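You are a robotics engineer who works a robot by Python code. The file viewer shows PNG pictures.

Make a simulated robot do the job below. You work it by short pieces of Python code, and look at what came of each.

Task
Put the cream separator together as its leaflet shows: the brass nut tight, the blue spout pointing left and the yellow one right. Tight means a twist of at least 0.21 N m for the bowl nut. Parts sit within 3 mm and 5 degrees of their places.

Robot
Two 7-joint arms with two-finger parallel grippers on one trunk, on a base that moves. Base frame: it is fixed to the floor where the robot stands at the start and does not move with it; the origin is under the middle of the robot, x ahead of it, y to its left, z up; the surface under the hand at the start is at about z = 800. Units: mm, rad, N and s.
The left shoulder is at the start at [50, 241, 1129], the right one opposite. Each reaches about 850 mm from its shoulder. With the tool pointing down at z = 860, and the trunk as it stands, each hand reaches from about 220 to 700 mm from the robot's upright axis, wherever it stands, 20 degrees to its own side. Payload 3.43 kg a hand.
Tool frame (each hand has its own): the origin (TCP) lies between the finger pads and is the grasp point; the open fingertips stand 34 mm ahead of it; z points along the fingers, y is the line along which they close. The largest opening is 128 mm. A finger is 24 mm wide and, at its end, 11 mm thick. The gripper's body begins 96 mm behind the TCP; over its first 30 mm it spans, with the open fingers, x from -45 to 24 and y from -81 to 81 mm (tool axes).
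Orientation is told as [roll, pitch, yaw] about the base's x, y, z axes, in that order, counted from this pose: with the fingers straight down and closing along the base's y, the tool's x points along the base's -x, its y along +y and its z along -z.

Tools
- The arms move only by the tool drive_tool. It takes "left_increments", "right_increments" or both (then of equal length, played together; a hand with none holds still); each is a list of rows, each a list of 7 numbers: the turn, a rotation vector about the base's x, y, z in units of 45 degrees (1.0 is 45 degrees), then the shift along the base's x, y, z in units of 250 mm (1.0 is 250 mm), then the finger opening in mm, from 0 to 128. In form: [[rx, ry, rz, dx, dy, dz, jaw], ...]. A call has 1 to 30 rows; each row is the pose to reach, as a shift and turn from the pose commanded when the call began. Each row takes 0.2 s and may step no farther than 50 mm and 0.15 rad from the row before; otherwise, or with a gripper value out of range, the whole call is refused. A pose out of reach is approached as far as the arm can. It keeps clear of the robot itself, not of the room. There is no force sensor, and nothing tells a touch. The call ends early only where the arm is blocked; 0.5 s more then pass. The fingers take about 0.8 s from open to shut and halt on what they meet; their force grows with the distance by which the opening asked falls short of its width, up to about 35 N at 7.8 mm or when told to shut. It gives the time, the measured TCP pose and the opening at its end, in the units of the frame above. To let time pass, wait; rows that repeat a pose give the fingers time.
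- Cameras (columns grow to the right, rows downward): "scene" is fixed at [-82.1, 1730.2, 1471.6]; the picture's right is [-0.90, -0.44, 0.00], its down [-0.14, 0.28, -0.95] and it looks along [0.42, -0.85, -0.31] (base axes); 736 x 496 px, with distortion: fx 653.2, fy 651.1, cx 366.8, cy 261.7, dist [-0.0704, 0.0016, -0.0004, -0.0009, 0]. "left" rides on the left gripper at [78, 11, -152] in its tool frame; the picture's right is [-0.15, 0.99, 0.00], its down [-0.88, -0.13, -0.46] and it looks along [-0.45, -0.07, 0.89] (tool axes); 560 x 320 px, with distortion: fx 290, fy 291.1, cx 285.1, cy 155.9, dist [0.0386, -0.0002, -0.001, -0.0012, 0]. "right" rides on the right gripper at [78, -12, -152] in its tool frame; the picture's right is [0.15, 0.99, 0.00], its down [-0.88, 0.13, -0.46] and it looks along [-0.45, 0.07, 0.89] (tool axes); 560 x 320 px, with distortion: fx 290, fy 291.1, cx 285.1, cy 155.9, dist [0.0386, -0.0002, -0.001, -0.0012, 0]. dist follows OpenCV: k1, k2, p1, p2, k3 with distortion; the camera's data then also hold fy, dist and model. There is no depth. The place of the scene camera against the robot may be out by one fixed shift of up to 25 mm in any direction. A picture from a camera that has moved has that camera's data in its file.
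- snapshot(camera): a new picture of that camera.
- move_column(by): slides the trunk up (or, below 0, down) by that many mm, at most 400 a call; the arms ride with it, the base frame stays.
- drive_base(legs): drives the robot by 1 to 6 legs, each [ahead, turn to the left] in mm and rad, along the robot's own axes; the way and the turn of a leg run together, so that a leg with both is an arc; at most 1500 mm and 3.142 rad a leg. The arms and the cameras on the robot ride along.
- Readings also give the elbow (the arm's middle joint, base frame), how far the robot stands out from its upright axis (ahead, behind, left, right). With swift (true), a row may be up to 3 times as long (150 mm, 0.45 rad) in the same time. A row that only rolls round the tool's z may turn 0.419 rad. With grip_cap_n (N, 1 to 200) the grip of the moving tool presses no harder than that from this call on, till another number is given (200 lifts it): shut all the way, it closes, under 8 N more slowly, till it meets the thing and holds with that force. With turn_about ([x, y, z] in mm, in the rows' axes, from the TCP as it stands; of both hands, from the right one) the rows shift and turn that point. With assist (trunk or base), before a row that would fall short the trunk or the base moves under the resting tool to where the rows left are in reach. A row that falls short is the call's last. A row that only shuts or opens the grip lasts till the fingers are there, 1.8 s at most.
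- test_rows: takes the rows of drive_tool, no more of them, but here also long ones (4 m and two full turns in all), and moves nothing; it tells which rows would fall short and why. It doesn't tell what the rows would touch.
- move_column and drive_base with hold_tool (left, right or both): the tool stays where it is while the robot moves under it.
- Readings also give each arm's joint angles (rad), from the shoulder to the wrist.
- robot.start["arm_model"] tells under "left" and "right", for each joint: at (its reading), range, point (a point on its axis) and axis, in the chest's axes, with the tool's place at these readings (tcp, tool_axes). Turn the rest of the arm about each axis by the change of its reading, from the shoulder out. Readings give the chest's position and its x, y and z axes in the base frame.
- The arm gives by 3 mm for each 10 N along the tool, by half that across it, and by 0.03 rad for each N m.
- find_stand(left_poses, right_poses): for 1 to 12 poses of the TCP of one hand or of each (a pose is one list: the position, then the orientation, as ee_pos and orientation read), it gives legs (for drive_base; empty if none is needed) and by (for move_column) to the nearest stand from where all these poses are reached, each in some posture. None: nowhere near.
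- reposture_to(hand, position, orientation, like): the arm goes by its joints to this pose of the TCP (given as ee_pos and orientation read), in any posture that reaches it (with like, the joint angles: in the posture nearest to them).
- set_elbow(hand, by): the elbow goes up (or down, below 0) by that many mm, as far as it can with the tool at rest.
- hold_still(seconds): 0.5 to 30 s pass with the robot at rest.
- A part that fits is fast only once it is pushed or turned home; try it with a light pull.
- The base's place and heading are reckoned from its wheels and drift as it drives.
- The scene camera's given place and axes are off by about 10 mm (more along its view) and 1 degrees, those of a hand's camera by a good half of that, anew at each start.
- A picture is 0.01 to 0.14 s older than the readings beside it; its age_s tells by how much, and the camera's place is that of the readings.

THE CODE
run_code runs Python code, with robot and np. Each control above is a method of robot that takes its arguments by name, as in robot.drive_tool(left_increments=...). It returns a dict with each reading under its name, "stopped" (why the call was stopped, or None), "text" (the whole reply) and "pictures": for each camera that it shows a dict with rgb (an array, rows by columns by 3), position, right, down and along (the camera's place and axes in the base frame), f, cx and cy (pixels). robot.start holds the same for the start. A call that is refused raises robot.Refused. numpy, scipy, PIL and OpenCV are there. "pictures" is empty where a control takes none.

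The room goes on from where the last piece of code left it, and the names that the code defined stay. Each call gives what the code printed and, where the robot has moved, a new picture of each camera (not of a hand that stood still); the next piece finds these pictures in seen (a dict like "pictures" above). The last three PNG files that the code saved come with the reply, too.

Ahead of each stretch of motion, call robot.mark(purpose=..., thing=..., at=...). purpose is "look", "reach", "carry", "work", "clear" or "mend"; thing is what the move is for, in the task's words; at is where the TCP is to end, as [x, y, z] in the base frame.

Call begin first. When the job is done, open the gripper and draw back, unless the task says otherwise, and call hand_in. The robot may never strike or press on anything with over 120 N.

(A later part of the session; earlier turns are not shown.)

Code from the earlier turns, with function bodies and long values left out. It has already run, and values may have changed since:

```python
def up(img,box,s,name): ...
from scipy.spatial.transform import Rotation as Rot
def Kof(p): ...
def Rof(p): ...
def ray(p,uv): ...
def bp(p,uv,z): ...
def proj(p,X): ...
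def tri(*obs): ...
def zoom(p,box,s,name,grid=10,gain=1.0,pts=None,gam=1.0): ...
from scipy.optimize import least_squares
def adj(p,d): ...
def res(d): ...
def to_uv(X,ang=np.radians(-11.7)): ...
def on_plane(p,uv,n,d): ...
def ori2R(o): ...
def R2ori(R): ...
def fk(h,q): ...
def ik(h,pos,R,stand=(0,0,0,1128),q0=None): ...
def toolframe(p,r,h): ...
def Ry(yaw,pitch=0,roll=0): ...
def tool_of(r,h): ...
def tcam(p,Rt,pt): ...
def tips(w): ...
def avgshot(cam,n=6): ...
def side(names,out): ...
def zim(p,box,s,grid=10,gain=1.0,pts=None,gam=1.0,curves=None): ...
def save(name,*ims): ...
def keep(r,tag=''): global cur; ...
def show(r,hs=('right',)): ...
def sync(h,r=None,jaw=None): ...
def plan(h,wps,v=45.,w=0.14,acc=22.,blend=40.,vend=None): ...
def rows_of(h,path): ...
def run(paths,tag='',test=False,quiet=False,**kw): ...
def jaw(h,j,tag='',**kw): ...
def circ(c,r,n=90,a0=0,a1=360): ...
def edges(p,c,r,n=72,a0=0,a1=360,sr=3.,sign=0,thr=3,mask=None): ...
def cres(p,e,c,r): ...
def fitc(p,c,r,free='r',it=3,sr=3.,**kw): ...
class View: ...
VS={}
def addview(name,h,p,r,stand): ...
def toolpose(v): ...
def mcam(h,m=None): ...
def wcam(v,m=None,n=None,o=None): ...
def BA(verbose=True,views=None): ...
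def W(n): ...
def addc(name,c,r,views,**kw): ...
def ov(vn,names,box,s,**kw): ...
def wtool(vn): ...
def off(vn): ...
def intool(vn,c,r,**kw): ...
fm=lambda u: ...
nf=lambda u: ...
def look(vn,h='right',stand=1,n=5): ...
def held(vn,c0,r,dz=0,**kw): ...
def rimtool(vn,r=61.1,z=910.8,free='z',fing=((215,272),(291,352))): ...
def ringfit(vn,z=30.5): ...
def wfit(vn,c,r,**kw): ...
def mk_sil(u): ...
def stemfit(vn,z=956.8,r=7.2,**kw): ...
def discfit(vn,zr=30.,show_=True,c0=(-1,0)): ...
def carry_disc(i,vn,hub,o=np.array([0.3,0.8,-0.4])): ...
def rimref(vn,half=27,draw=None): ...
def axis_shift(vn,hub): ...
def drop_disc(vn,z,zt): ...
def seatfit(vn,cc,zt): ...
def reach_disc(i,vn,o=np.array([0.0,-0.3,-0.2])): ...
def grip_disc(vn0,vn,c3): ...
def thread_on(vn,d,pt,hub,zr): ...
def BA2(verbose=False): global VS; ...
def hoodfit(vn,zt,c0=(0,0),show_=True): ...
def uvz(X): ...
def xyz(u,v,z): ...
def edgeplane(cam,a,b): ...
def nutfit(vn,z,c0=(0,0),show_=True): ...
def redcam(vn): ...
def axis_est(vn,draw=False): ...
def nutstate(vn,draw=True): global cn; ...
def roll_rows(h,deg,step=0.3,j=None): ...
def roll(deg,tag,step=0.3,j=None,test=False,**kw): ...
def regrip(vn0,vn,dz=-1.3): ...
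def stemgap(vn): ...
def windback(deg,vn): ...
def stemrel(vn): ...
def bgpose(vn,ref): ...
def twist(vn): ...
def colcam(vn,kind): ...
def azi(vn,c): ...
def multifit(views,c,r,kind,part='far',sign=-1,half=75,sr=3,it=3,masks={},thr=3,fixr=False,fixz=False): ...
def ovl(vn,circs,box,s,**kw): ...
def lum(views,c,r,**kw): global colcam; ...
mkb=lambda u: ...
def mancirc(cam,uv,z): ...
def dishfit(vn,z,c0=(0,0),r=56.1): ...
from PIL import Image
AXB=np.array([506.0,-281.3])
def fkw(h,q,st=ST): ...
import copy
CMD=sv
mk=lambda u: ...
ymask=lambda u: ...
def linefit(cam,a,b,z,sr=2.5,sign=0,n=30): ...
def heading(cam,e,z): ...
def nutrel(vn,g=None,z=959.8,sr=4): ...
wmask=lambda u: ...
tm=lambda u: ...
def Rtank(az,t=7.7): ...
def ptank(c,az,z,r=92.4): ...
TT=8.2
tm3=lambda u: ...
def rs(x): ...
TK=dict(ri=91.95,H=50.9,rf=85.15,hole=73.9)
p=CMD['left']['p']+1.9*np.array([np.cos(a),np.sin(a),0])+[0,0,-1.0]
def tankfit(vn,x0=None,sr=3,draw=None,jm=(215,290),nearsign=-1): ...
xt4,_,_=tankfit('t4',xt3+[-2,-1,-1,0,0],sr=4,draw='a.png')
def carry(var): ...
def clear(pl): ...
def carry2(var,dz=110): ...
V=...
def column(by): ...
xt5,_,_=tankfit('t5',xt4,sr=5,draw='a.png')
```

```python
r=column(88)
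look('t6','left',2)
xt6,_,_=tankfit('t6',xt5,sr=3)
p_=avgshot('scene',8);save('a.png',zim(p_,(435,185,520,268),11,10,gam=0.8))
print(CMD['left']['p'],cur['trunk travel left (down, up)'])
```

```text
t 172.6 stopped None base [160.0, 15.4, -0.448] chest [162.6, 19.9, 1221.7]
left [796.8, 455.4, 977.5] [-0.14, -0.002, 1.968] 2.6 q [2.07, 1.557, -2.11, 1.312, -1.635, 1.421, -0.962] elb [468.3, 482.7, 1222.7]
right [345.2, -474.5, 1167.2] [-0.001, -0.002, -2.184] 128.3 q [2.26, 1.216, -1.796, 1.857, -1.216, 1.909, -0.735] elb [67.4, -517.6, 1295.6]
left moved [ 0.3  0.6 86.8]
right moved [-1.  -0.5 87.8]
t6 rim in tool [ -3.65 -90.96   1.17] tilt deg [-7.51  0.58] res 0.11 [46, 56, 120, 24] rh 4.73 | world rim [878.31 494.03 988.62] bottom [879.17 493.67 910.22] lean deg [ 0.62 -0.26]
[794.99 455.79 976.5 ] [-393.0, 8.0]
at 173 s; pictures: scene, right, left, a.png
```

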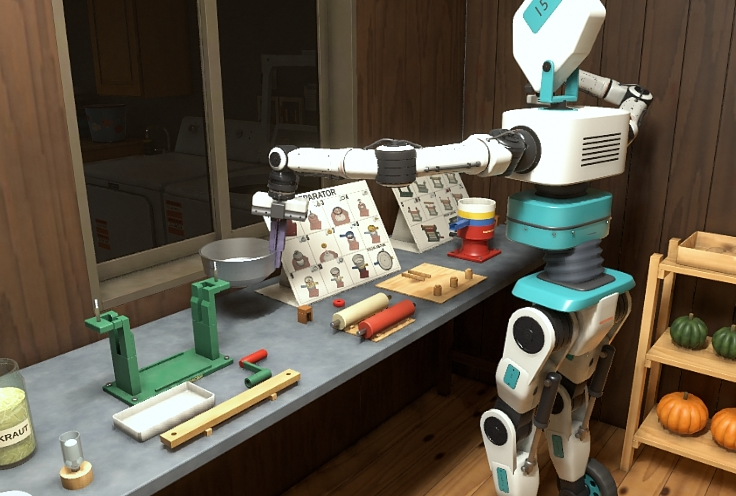

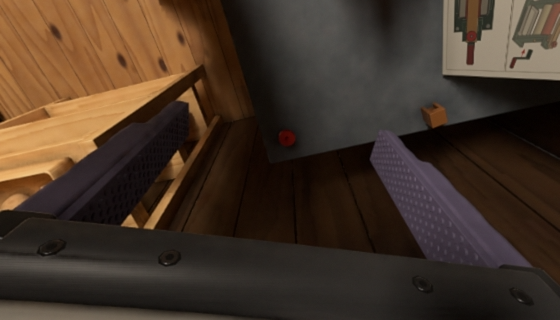

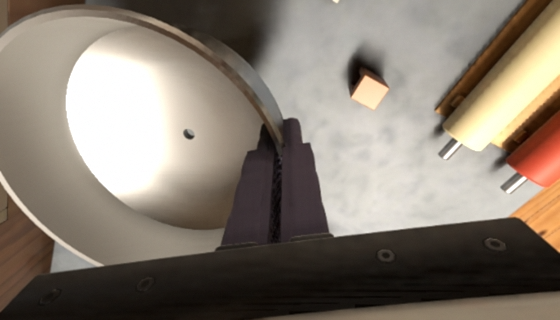

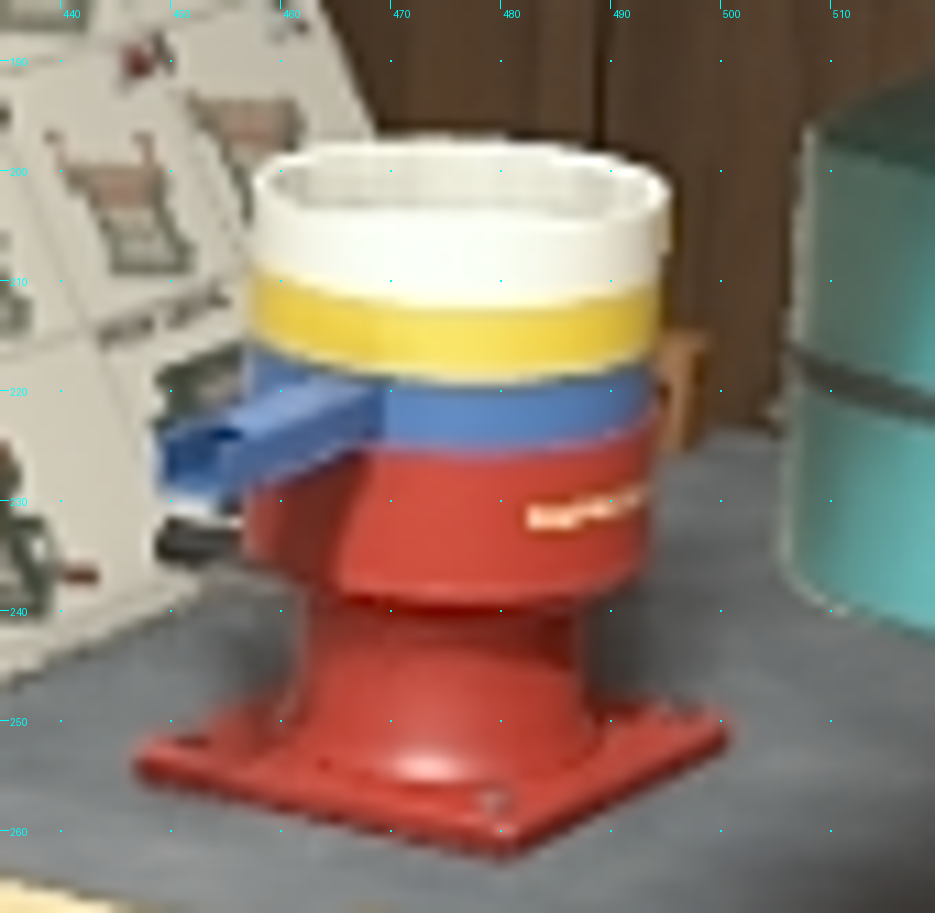

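```python
def tank_pose(xt,az,bottom,comp=np.zeros(3)):
    n=Rot.from_rotvec([xt[3],xt[4],0]).as_matrix()[:,2];R=Rtank(az,7.5);nw=R@n
    ax=np.cross(nw,[0,0,-1.]);R=Rot.from_rotvec(ax).as_matrix()@R
    return np.array(bottom,float)-R@(xt[:3]+78.4*n),R
print(off('t6'),off('t5'))
pe,Re=tank_pose(xt6,120,(*AXB,993))
R1=tank_pose(xt6,203,(0,0,0))[1];R2=tank_pose(xt6,195,(0,0,0))[1];R3=tank_pose(xt6,155,(0,0,0))[1]
pL=plan('left',[((745,452,1012),R1,0,30),((630,375,1055),R2,0),((525,90,1082),R3,0),(pe+[0,0,18],Re,0),(pe,None,0,10)],v=40,w=0.12,acc=14,blend=[50,120,120,14])
print(len(pL),pe,clear(pL))
for q_,R,j in pL:
    c=q_+R@xt6[:3];print(np.round(q_),'bottom z',round(c[2]-78.4),'d axis',round(np.linalg.norm(c[:2]-AXB)))
run({'left':pL},test=True)
```

```text
(array([1.48, 0.04, 0.63]), array([ 0.  ,  0.  , -0.01])) (array([ 1.19, -0.4 ,  2.42]), array([ 0.  ,  0.01, -0.  ]))
26 [ 457.76 -204.84 1060.63] 33
[789. 455. 980.] bottom z 914 d axis 857
[773. 454. 992.] bottom z 925 d axis 848
[ 749.  447. 1007.] bottom z 939 d axis 833
[ 724.  437. 1019.] bottom z 952 d axis 813
[ 694.  418. 1031.] bottom z 964 d axis 781
[ 664.  394. 1042.] bottom z 974 d axis 747
[ 640.  365. 1050.] bottom z 983 d axis 709
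[ 620.  333. 1057.] bottom z 989 d axis 667
[ 603.  298. 1062.] bottom z 994 d axis 620
[ 588.  262. 1066.] bottom z 998 d axis 572
[ 575.  225. 1069.] bottom z 1002 d axis 525
[ 561.  188. 1073.] bottom z 1005 d axis 478
[ 548.  151. 1076.] bottom z 1008 d axis 431
[ 536.  114. 1078.] bottom z 1010 d axis 383
[ 525.   77. 1079.] bottom z 1012 d axis 336
[ 515.   39. 1080.] bottom z 1013 d axis 290
[ 505.    1. 1081.] bottom z 1013 d axis 244
[ 496.  -38. 1081.] bottom z 1013 d axis 198
[ 487.  -76. 1080.] bottom z 1012 d axis 152
[ 478. -114. 1080.] bottom z 1012 d axis 107
[ 470. -152. 1079.] bottom z 1012 d axis 61
[ 463. -183. 1079.] bottom z 1011 d axis 26
[ 461. -193. 1079.] bottom z 1011 d axis 13
[ 459. -201. 1076.] bottom z 1008 d axis 4
[ 458. -205. 1067.] bottom z 999 d axis 0
[ 458. -205. 1061.] bottom z 993 d axis 0
26 rows: every row is in reach
at 173 s; pictures: scene
```

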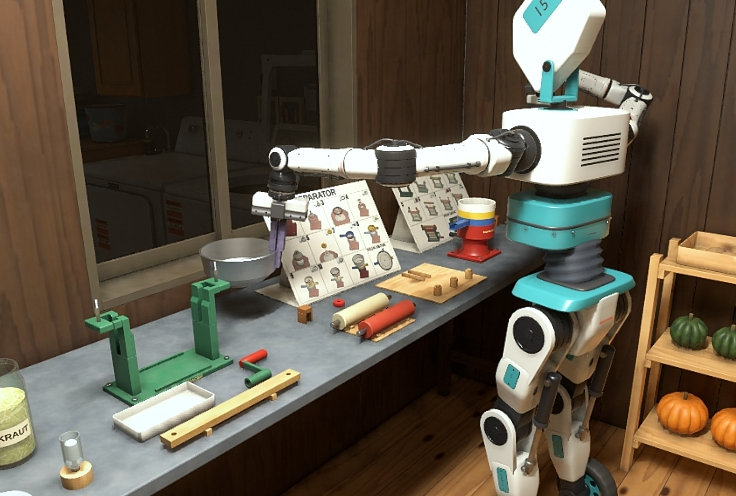

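```python
r=run({'left':pL},'tank carry')
look('t7','left',2);cam=W('t7')
xt7,b7,n7=tankfit('t7',xt6,sr=3)
SCR={'nl':np.array([-38.3,66.9]),'nr':np.array([-63.0,-44.8]),'fl':np.array([63.0,44.8])}
pts=np.vstack([proj(cam,[*(AXB+v),815.5]) for v in SCR.values()]+[proj(cam,circ((*AXB,914.84),60.85,60))])
save('a.png',zim(VS['t7'].p,(80,0,400,200),4,10,gam=0.8,pts=pts))
p_=avgshot('scene',8);save('b.png',zim(p_,(430,160,520,268),8,10,gam=0.8))
```

```text
t 178.2 stopped None base [160.0, 15.4, -0.448] chest [162.2, 19.0, 1219.8]
left [460.2, -204.5, 1062.1] [-0.132, -0.011, 0.519] 2.6 q [1.854, 0.075, -1.592, 1.754, -1.417, 1.468, -0.492] elb [584.8, 87.7, 1306.3]
  meas-cmd left [2.44 0.34 1.47] [-0.0003, -0.0013, -0.0046]
Traceback (most recent call last):
  File "code142", line 15, in rs
    q=local(x);return np.concatenate([cres(q,e1,np.zeros(3),TK['ri']),cres(q,e3,np.zeros(3),TK['ri']),cres(q,e2,np.array([0,0,TK['H']]),TK['rf']),cres(q,eh,np.array([0,0,TK['hole']]),x[5])])
                                      ~~~~^^^^^^^^^^^^^^^^^^^^^^^^^^^
  File "code16", line 23, in cres
    X=bp(p,e,c[2]).reshape(-1,3);d=X[:,:2]-c[:2];a=np.arctan2(d[:,1],d[:,0]);Y=np.c_[c[0]+r*np.cos(a),c[1]+r*np.sin(a),np.full(len(a),c[2])]
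      ~~^^^^^^^^^^
  File "code2", line 12, in bp
    d=ray(p,uv); o=np.array(p['position'],float)
  File "code2", line 8, in ray
    n=cv2.undistortPoints(np.array(uv,float).reshape(-1,1,2),Kof(p),np.array(p['dist'],float)).reshape(-1,2)
      ~~~~~~~~~~~~~~~~~~~^^^^^^^^^^^^^^^^^^^^^^^^^^^^^^^^^^^^^^^^^^^^^^^^^^^^^^^^^^^^^^^^^^^^^
cv2.error: OpenCV(4.12.0) /io/opencv/modules/calib3d/src/undistort.dispatch.cpp:347: error: (-215:Assertion failed) CV_IS_MAT(_src) && CV_IS_MAT(_dst) && (_src->rows == 1 || _src->cols == 1) && (_dst->rows == 1 || _dst->cols == 1) && _src->cols + _src->rows - 1 == _dst->rows + _dst->cols - 1 && (CV_MAT_TYPE(_src->type) == CV_32FC2 || CV_MAT_TYPE(_src->type) == CV_64FC2) && (CV_MAT_TYPE(_dst->type) == CV_32FC2 || CV_MAT_TYPE(_dst->type) == CV_64FC2) in function 'cvUndistortPointsInternal'
at 178 s; pictures: scene, left
```

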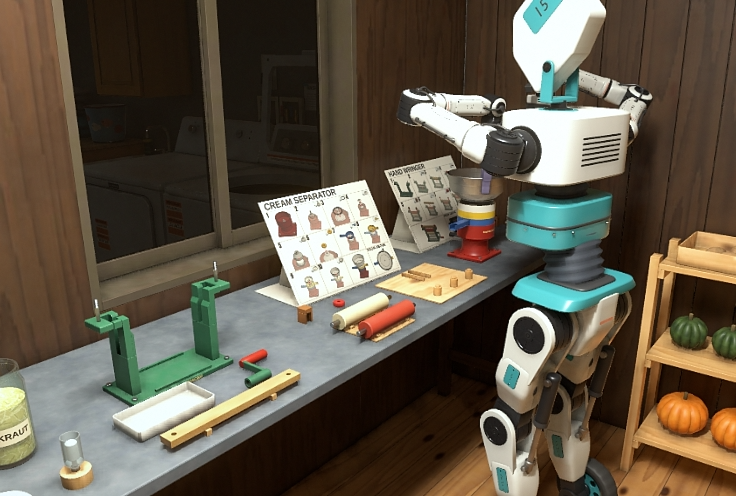

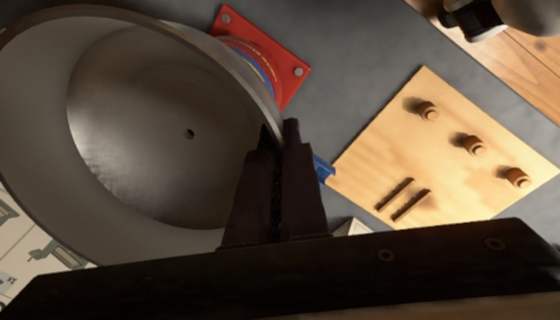

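```python
look('t7','left',2,n=10);cam=W('t7')
SCR={'nl':np.array([-38.3,66.9]),'nr':np.array([-63.0,-44.8]),'fl':np.array([63.0,44.8])}
def tankpts(xt):
    R=Rot.from_rotvec([xt[3],xt[4],0]).as_matrix()
    X=np.vstack([circ((0,0,0),TK['ri'],120),circ((0,0,TK['H']),TK['rf'],90),circ((0,0,TK['hole']),4.6,10)])@R.T+xt[:3]
    return proj(mcam('left'),X)
pts=np.vstack([proj(cam,[*(AXB+v),815.5]) for v in SCR.values()]+[proj(cam,circ((*AXB,914.84),60.85,60,60,240))])
save('a.png',zim(VS['t7'].p,(190,0,340,130),8,10,gam=0.7,pts=pts))
save('b.png',zim(VS['t7'].p,(0,0,330,280),4,20,gam=0.5,pts=tankpts(xt6)))
p_=avgshot('scene',8);save('c.png',zim(p_,(430,160,520,268),9,10,gam=0.8))
```

```text
at 178 s; pictures: a.png, b.png, c.png
```

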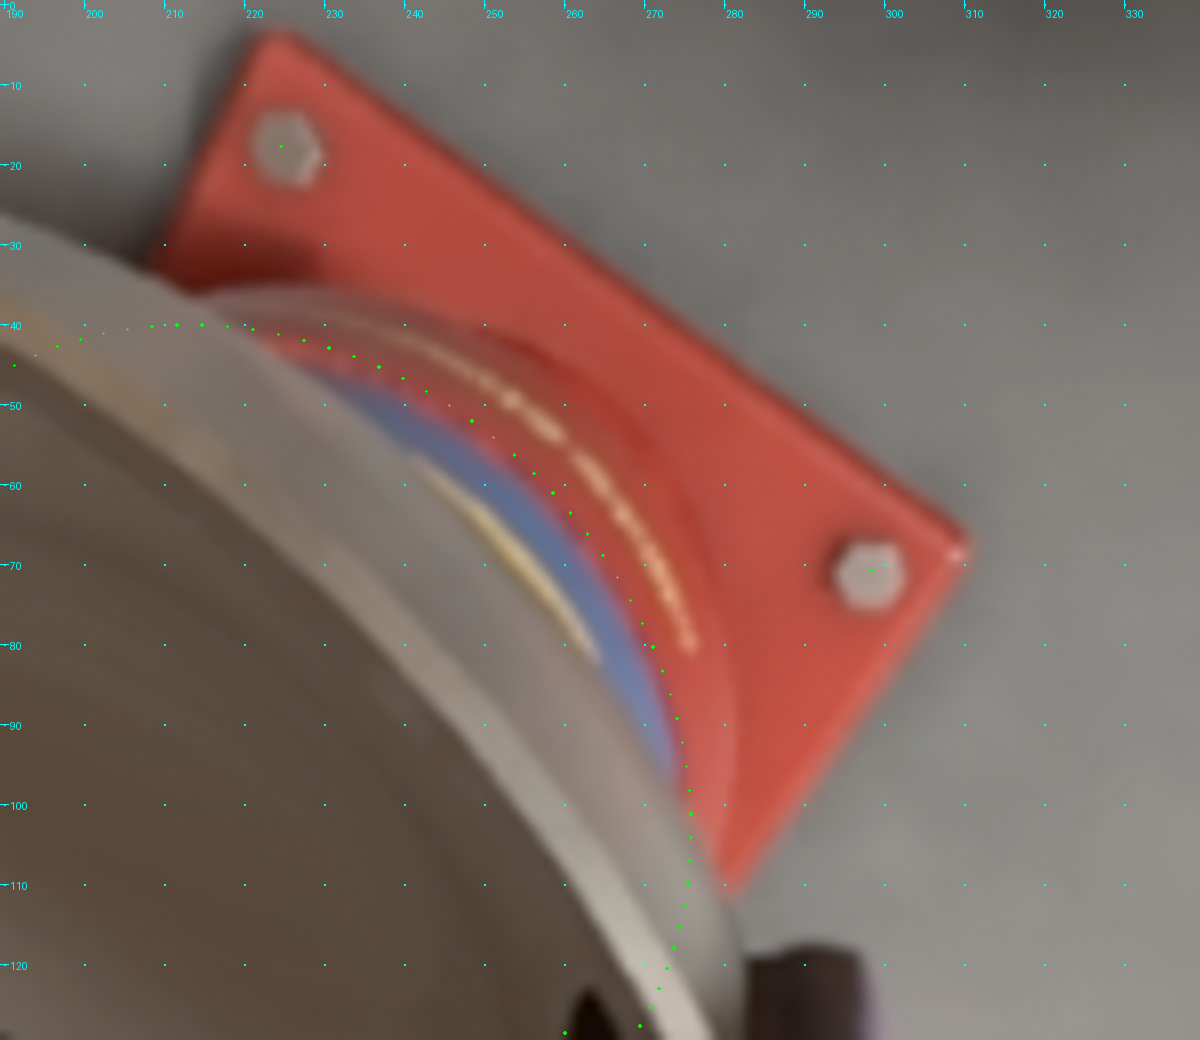

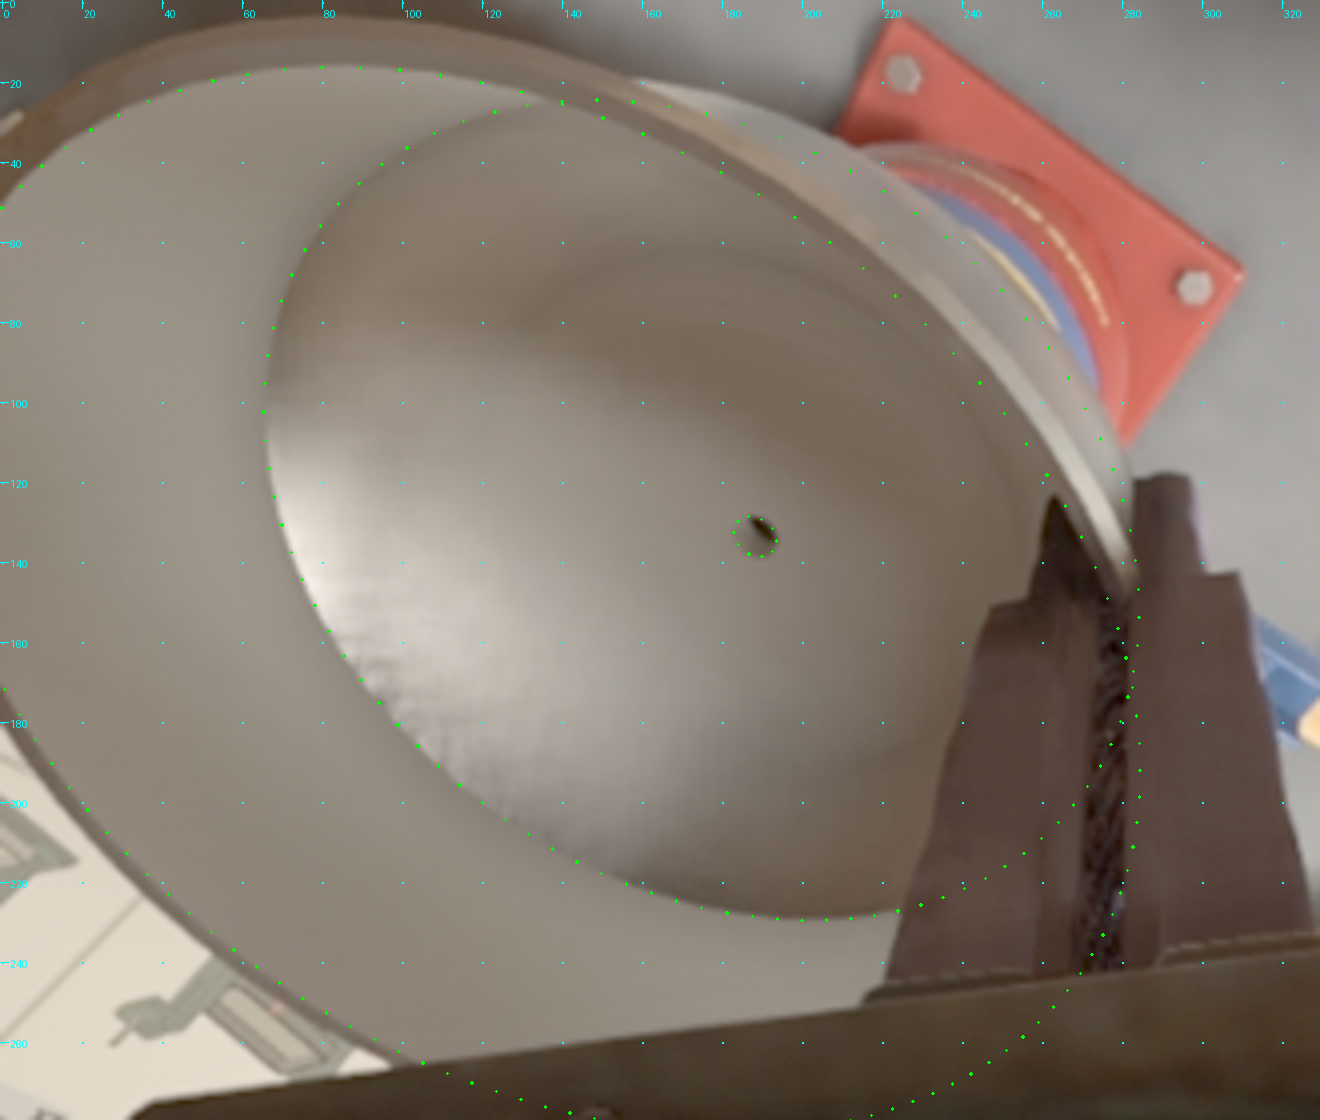

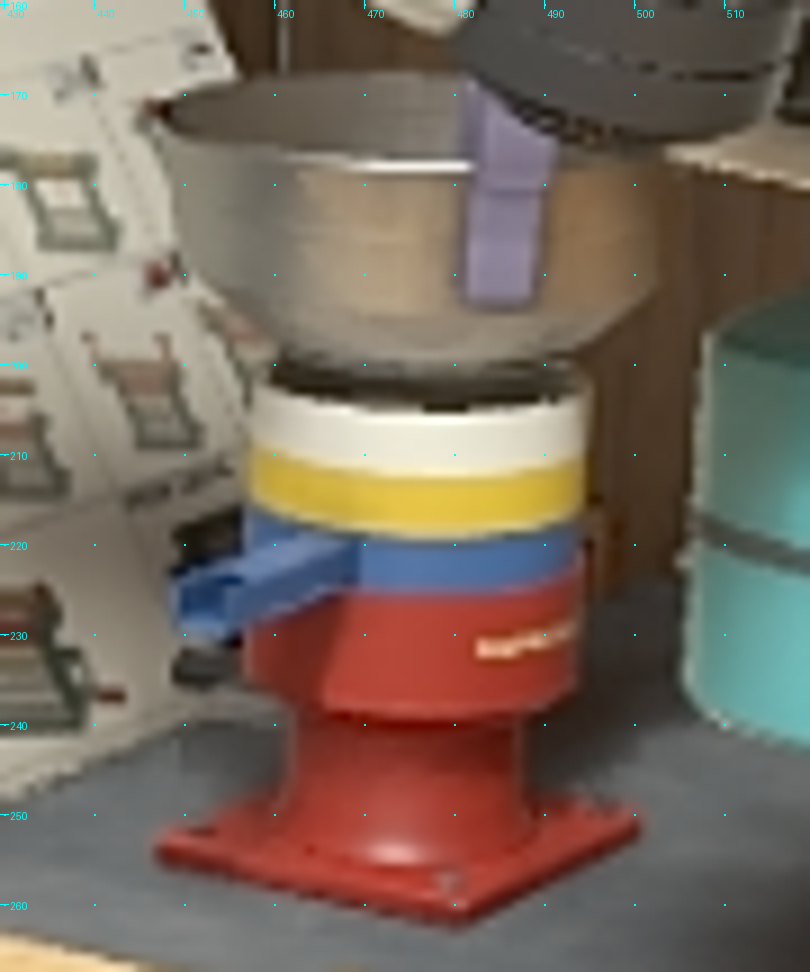

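```python
def screwfit(vn,g):
    cam=dict(W(vn));img=VS[vn].p['rgb'].astype(float);gg=(img[...,1]+img[...,2])/2;out=[]
    for k in ['nr','nl']:
        u=proj(cam,[*(g+SCR[k]),815.5])[0]
        for it in range(4):
            x0,y0=int(round(u[0])),int(round(u[1]));yy,xx=np.mgrid[y0-7:y0+8,x0-7:x0+8];sub=gg[yy,xx];d=np.hypot(xx-u[0],yy-u[1])
            lo=np.median(sub[(d>6)&(d<7.5)]);hi=np.median(sub[d<3]);w=np.clip((sub-lo)/(hi-lo),0,1)*(d<6.3);w=np.clip((w-.25)/.5,0,1)
            u=np.array([(w*xx).sum(),(w*yy).sum()])/w.sum()
        X=bp(cam,u,815.5);out.append(X[:2]-SCR[k]);print(' ',k,u,X)
    return np.mean(out,0),out
ax7,o=screwfit('t7',AXB);print(ax7,o)
def tankw(vn,xt):
    n=Rot.from_rotvec([xt[3],xt[4],0]).as_matrix()[:,2];Rt,pt=wtool(vn);return pt+Rt@(xt[:3]+78.4*n),np.degrees((Rt@n)[:2]),pt+Rt@xt[:3]
print(tankw('t7',xt6))
for vn in ['w4','w5','w6']:
    cam=W(vn)
print('check on w4: axis from screws', bp(W('w4'),(226,39.6),815.5)[:2]-SCR['nl'], bp(W('w4'),(316.8,14.7),815.5)[:2]-SCR['fl'],'nut (506.5,-278.8)')
```

```text
nr [225.57  18.04] [ 442.77 -324.9   815.5 ]
  nl [298.59  71.51] [ 468.45 -213.95  815.5 ]
[ 506.26 -280.48] [array([ 505.77, -280.1 ]), array([ 506.75, -280.85])]
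(array([ 508.87, -281.2 ,  995.34]), array([ 0.23, -0.09]), array([ 508.55, -281.07, 1073.74]))
check on w4: axis from screws [ 506.21 -278.29] [ 506.07 -279.04] nut (506.5,-278.8)
at 178 s; pictures: none, as the robot has not moved
```

```python
p=CMD['left']['p']+[-2.3,0.8,-10.5]
r=run({'left':plan('left',[(p,None,0,5)])},'tank lower')
look('t8','left',2,n=8)
ax8,o=screwfit('t8',AXB);b,l,rm=tankw('t8',xt6);print('axis',ax8,'bottom',b,'diff',b[:2]-ax8,'lean',l)
save('a.png',zim(VS['t8'].p,(0,0,330,280),3,20,gam=0.5,pts=tankpts(xt6)),zim(avgshot('scene',8),(435,160,515,244),10,10,gam=0.8))
```

```text
t 179.1 stopped None base [160.0, 15.4, -0.448] chest [162.1, 19.1, 1219.8]
left [457.1, -204.9, 1051.7] [-0.135, -0.013, 0.52] 2.6 q [1.84, 0.068, -1.607, 1.765, -1.436, 1.452, -0.476] elb [581.8, 87.2, 1303.2]
  meas-cmd left [ 1.64 -0.86  1.57] [-0.0019, -0.0045, -0.0036]
  nr [222.86  21.47] [ 442.24 -324.07  815.5 ]
  nl [297.41  75.86] [ 467.95 -213.27  815.5 ]
axis [ 505.74 -279.72] bottom [ 505.19 -281.28  984.25] diff [-0.55 -1.56] lean [ 0.24 -0.05]
at 179 s; pictures: scene, left, a.png
```

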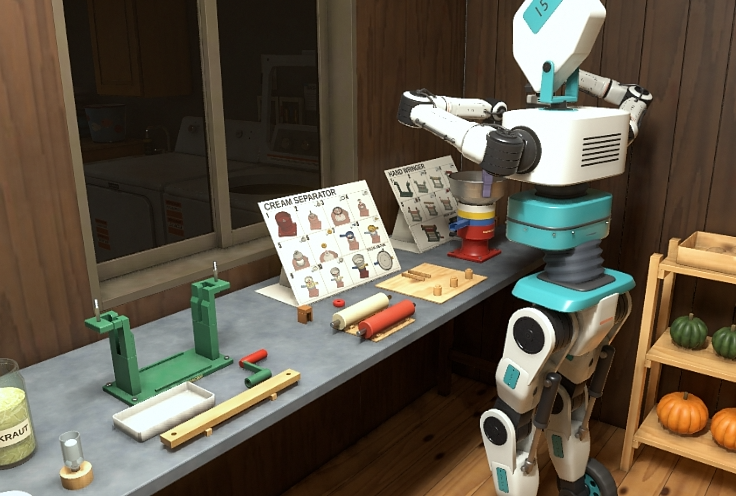

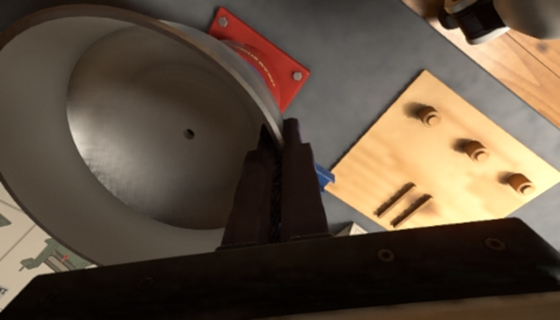

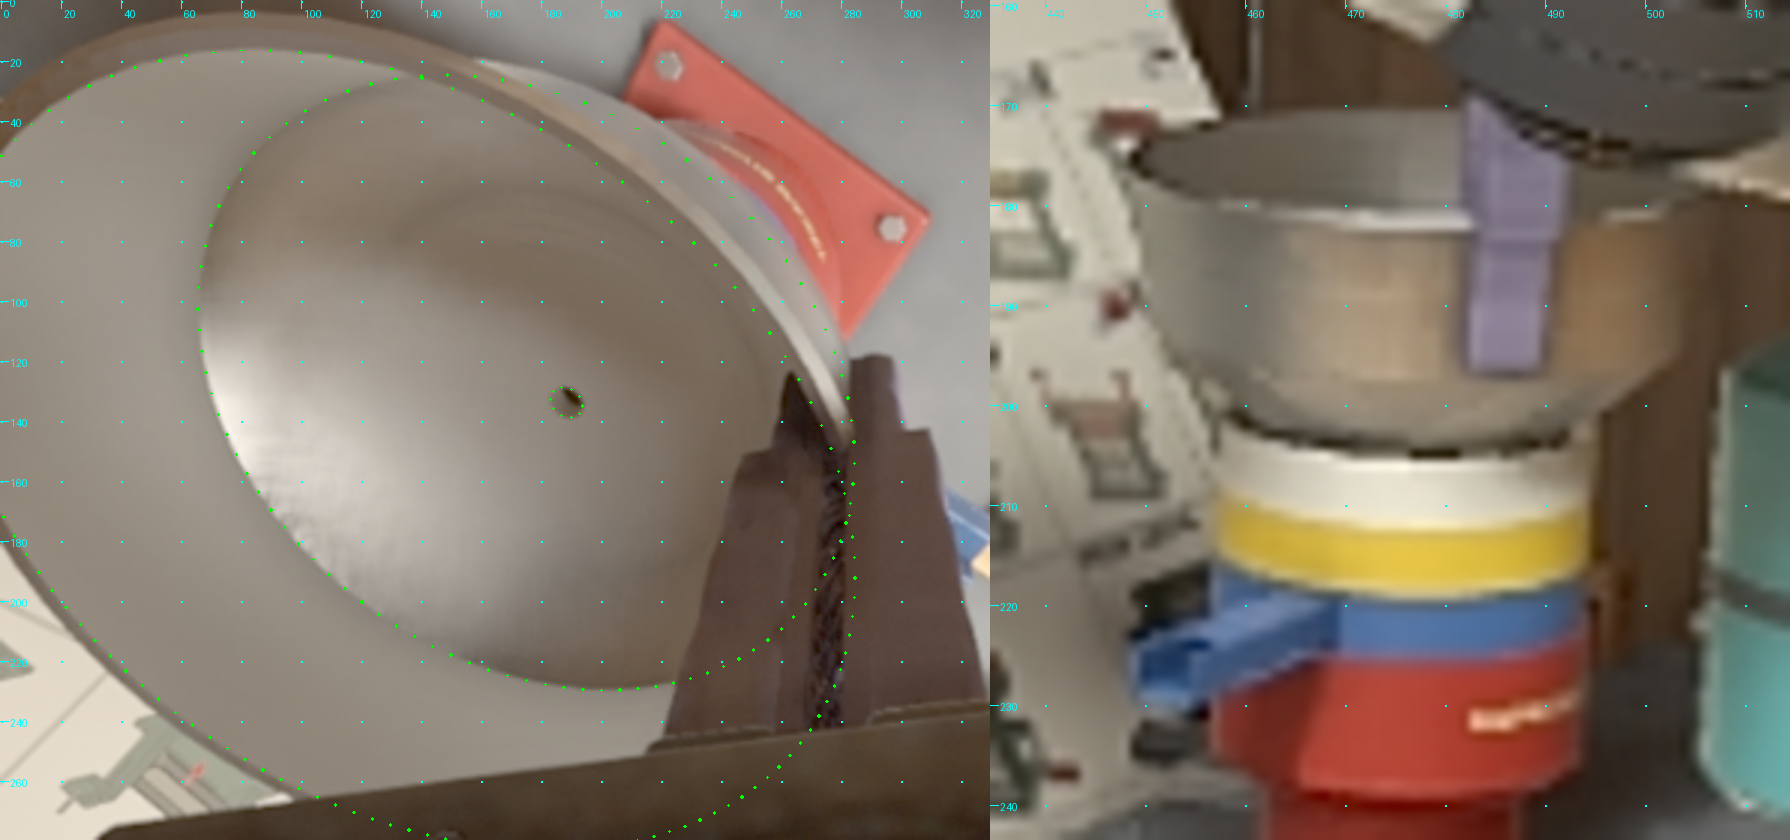

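```python
p0=CMD['left']['p'];p1=p0+[0.8,1.5,0]
Rc=CMD['left']['R']
r=run({'left':[(p1+[0,0,-1],Rc,0),(p1+[0,0,-3],Rc,0),(p1+[0,0,-6],Rc,0),(p1+[0,0,-8.3],Rc,0)]},'tank seat');print(r['chest axes'])
look('t9','left',2,n=8)
ax9,o=screwfit('t9',AXB);b,l,rm=tankw('t9',xt6);print('axis',ax9,'bottom',b,'diff',b[:2]-ax9,'lean',l)
save('a.png',zim(VS['t9'].p,(0,0,330,280),3,20,gam=0.5,pts=tankpts(xt6)),zim(avgshot('scene',8),(435,160,515,244),10,10,gam=0.8))
```

```text
t 180.3 stopped None base [160.0, 15.4, -0.448] chest [161.9, 19.4, 1219.9]
left [456.6, -200.9, 1043.9] [-0.139, -0.01, 0.522] 2.6 q [1.827, 0.079, -1.62, 1.787, -1.456, 1.436, -0.463] elb [585.2, 89.0, 1299.8]
  meas-cmd left [0.34 1.64 2.07] [-0.0069, -0.0039, -0.0017]
[[0.9002, -0.4355, 0.0001], [0.4355, 0.9002, -0.0001], [-0.0001, 0.0001, 1.0]]
  nr [219.66  21.03] [ 442.61 -323.82  815.5 ]
  nl [295.56  76.42] [ 468.12 -212.85  815.5 ]
axis [ 506.01 -279.39] bottom [ 505.59 -277.9   977.73] diff [-0.43  1.49] lean [ 0.26 -0.38]
at 180 s; pictures: scene, left, a.png
```

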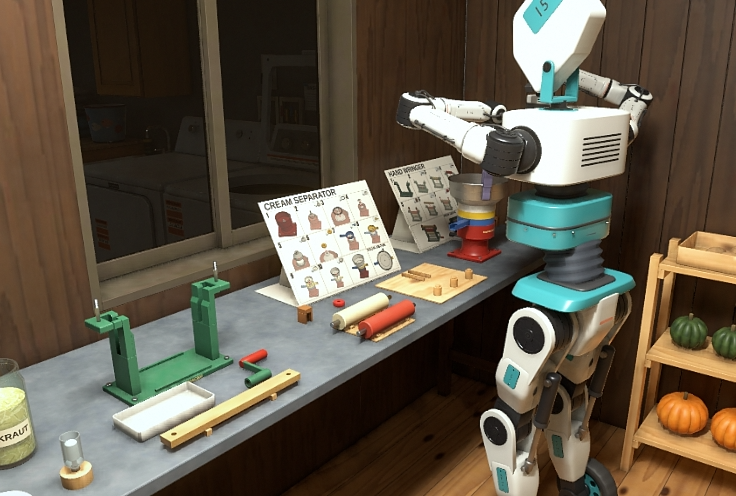

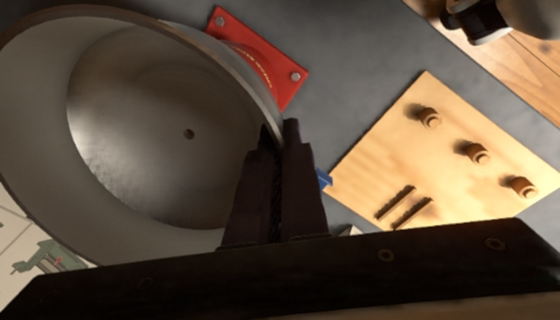

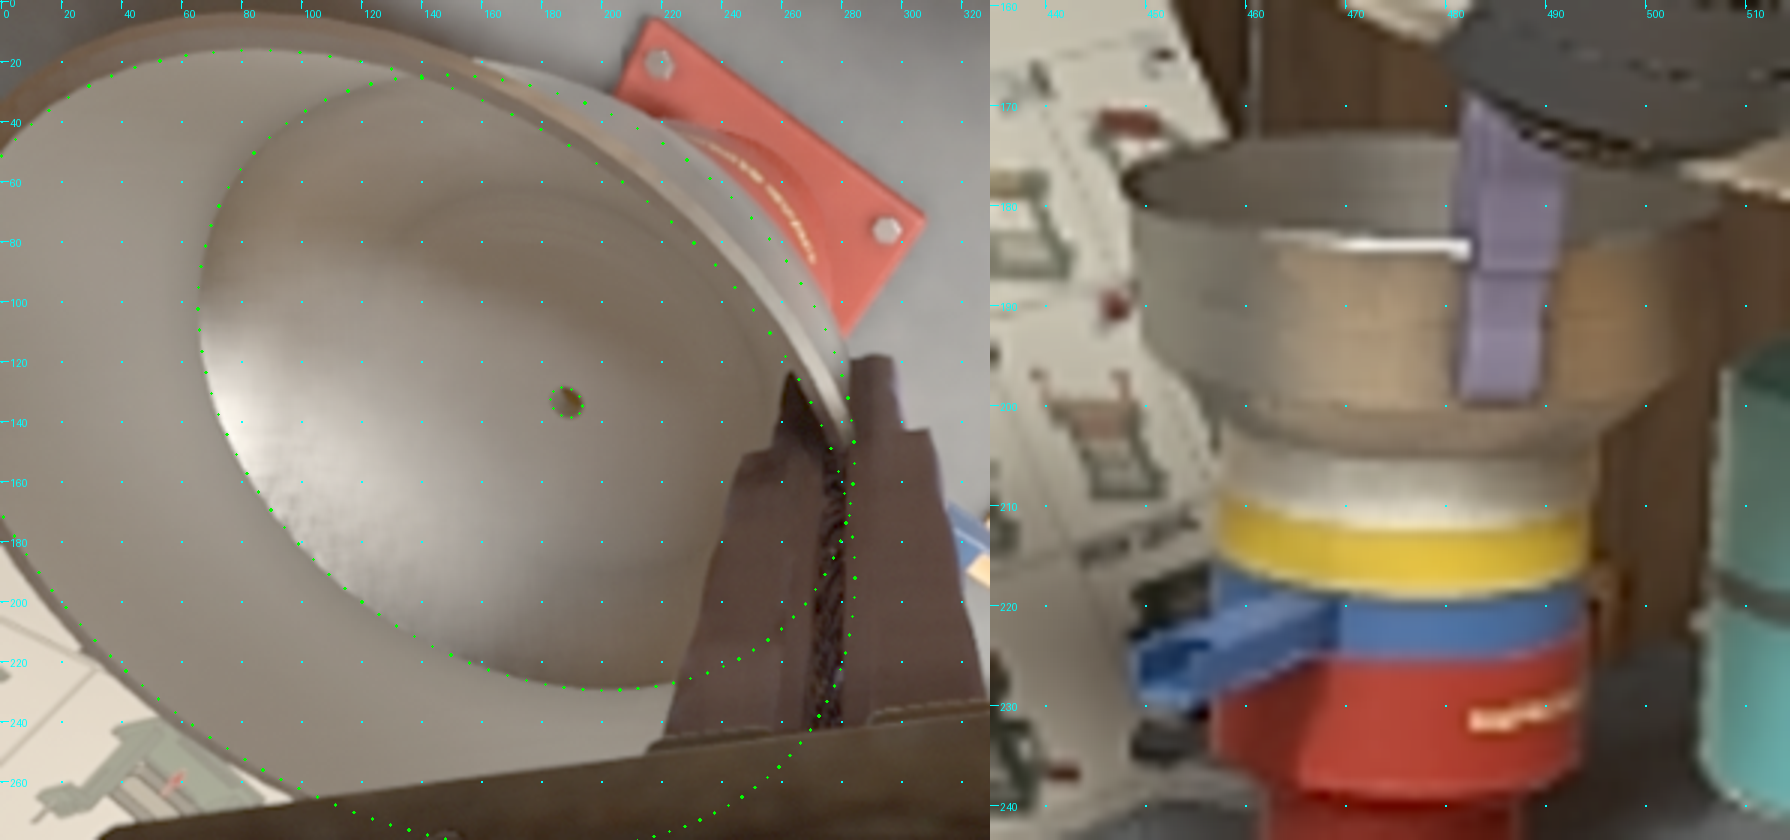

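```python
robot.mark(purpose='work',thing='tank',at=[457,-202,1043])
p1=CMD['left']['p']+[0.3,-0.6,-1.6]
r=run({'left':[(p1,Rc,0)]},'tank press');print(r['chest axes'])
look('t10','left',2,n=8)
ax,o=screwfit('t10',AXB);b,l,rm=tankw('t10',xt6);print('axis',ax,'bottom',b,'diff',b[:2]-ax,'lean',l)
save('a.png',zim(VS['t10'].p,(0,0,330,280),3,20,gam=0.5,pts=tankpts(xt6)))
```

```text
t 180.9 stopped None base [160.0, 15.4, -0.448] chest [162.2, 21.4, 1220.4]
left [456.6, -201.0, 1043.9] [-0.139, -0.008, 0.522] 2.6 q [1.826, 0.079, -1.62, 1.784, -1.454, 1.436, -0.466] elb [583.6, 89.1, 1298.3]
  meas-cmd left [0.04 2.14 3.67] [-0.0079, -0.0022, -0.0017]
[[0.9002, -0.4355, 0.0004], [0.4355, 0.9002, -0.0003], [-0.0003, 0.0005, 1.0]]
  nr [219.45  21.15] [ 442.55 -323.86  815.5 ]
  nl [295.38  76.61] [ 468.17 -212.85  815.5 ]
axis [ 506.01 -279.4 ] bottom [ 505.54 -277.91  977.58] diff [-0.46  1.49] lean [ 0.18 -0.33]
at 181 s; pictures: scene, a.png
```

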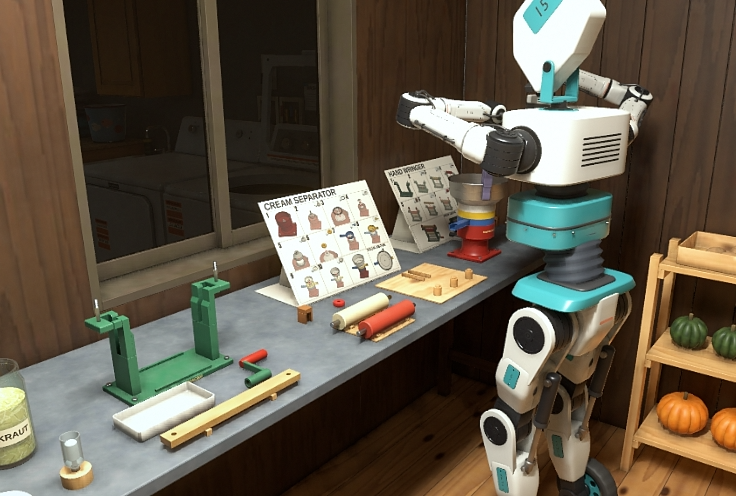

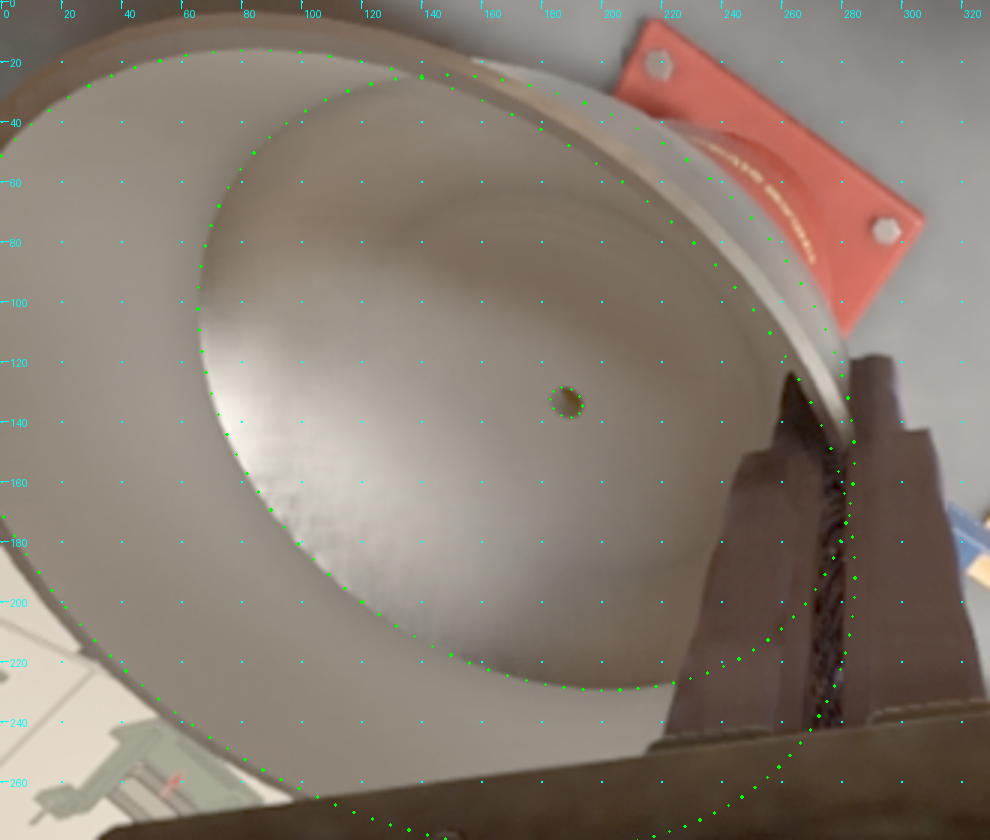

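```python
robot.mark(purpose='clear',thing='tank',at=[440,-100,1130])
p1=CMD['left']['p']+[0,0,1.4]
r=run({'left':[(p1,Rc,0),(p1,Rc,32)]},'tank release')
look('t11','left',2,n=10)
def tankfit2(vn,x0,sr=3,draw=None,jx=190):
    v=VS[vn];cam=mcam('left');cam['rgb']=255*(v.p['rgb'].astype(float)/255)**0.6
    def local(x):
        R=Rot.from_rotvec([x[3],x[4],0]).as_matrix();q=dict(cam);q['position']=R.T@(cam['position']-x[:3])
        for k in ['right','down','along']: q[k]=R.T@np.array(cam[k])
        return q
    x=np.array(x0,float)
    for it in range(4):
        q=local(x);s_=sr if it<2 else 1.8
        e1=edges(q,(0,0,0),TK['ri'],n=300,sr=s_,sign=-1,thr=1,mask=lambda u:(u[0]<105 and 150<u[1]<258) or (u[1]<108 and u[0]<200))
        e2=edges(q,(0,0,TK['H']),TK['rf'],n=240,sr=s_,sign=0,thr=1,mask=lambda u:u[0]<jx and (u[1]>60 or u[0]<120))
        def rs(x):
            q=local(x);return np.concatenate([cres(q,e1,np.zeros(3),TK['ri']),cres(q,e2,np.array([0,0,TK['H']]),TK['rf'])])
        s=least_squares(rs,x,loss='soft_l1',f_scale=.3);x=s.x
    print(vn,x[:3],np.degrees(x[3:]),round(np.median(np.abs(s.fun)),2),len(e1),len(e2))
    if draw: save(draw,zim(v.p,(0,0,330,280),3,20,gam=0.5,pts=np.vstack([e1,e2])))
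    return x
xa=tankfit2('t10',xt6);b,l,rm=tankw('t10',xa);print('held: bottom',b,'diff',b[:2]-ax,'lean',l)
xb=tankfit2('t11',xt6,sr=5,draw='a.png');ax,o=screwfit('t11',AXB);b,l,rm=tankw('t11',xb);print('free: bottom',b,'diff',b[:2]-ax,'lean',l,'rim',rm)
```

```text
t 181.8 stopped None base [160.0, 15.3, -0.448] chest [162.4, 21.0, 1220.3]
left [457.0, -203.6, 1043.7] [-0.13, -0.011, 0.524] 31.7 q [1.824, 0.07, -1.621, 1.768, -1.449, 1.442, -0.476] elb [583.3, 82.4, 1293.2]
  meas-cmd left [ 0.44 -0.46  2.07] [0.0014, -0.0003, 0.0004]
t10 [ -3.68 -90.13  -0.03] [-7.57  0.8 ] 0.13 98 107
held: bottom [ 504.76 -277.14  978.65] diff [-1.24  2.27] lean [-0.04 -0.39]
t11 [ -3.64 -90.24  -1.68] [-7.33  0.91] 0.12 93 108
  nr [219.23  21.21] [ 442.21 -324.5   815.5 ]
  nl [295.57  76.84] [ 468.02 -213.28  815.5 ]
free: bottom [ 504.93 -279.3   979.2 ] diff [-0.84  0.64] lean [-0.18 -0.28] rim [ 505.18 -278.92 1057.6 ]
at 182 s; pictures: scene, left, a.png
```

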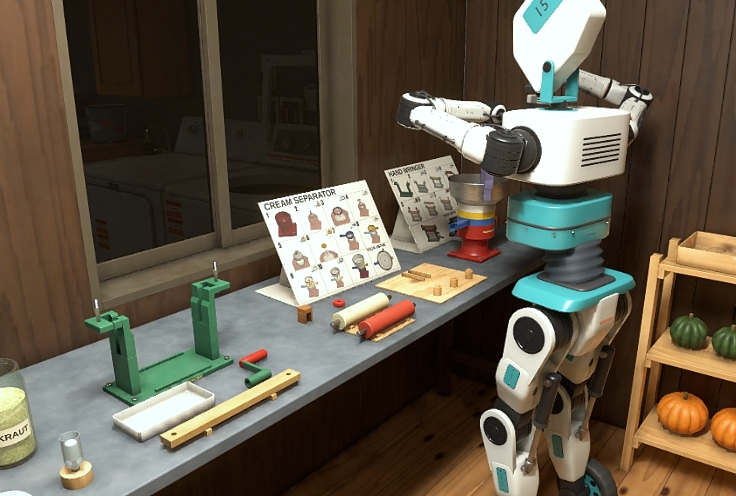

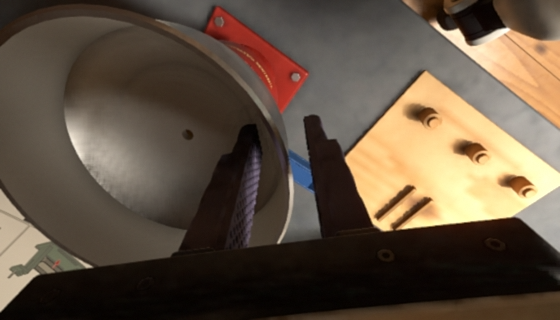

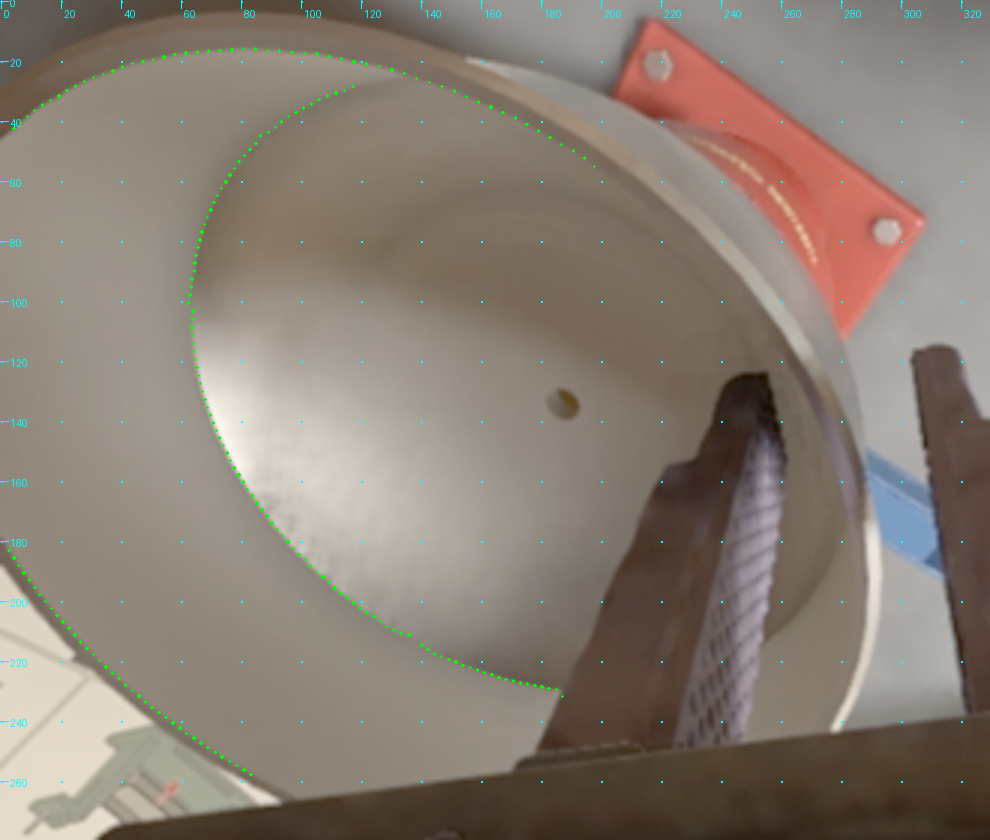

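```python
p=CMD['left']['p'];Rc=CMD['left']['R']
pL=plan('left',[(p-85*Rc[:,2],None,32,25),((430,-70,1150),Ry(30),70)],blend=18)
run({'left':pL},test=True)
r=run({'left':pL},'final clear')
look('f1','left',2,n=10)
save('a.png',zim(VS['f1'].p,(0,0,560,320),2,20,gam=0.7))
p_=avgshot('scene',10);save('b.png',zim(p_,(425,160,530,270),9,10,gam=0.8))
Image.fromarray(p_['rgb']).resize((1472,992),Image.BICUBIC).save('c.png')
```

```text
8 rows: every row is in reach
t 183.8 stopped None base [160.0, 15.3, -0.448] chest [161.1, 19.2, 1222.2]
left [431.7, -70.2, 1151.5] [-0.008, 0.004, 0.519] 69.5 q [1.99, 0.363, -1.372, 2.058, -1.065, 1.672, -0.41] elb [592.7, 178.0, 1349.4]
  meas-cmd left [ 1.7 -0.2  1.5] [-0.0089, -0.0005, -0.0046]
at 184 s; pictures: scene, left, a.png, b.png, c.png
```

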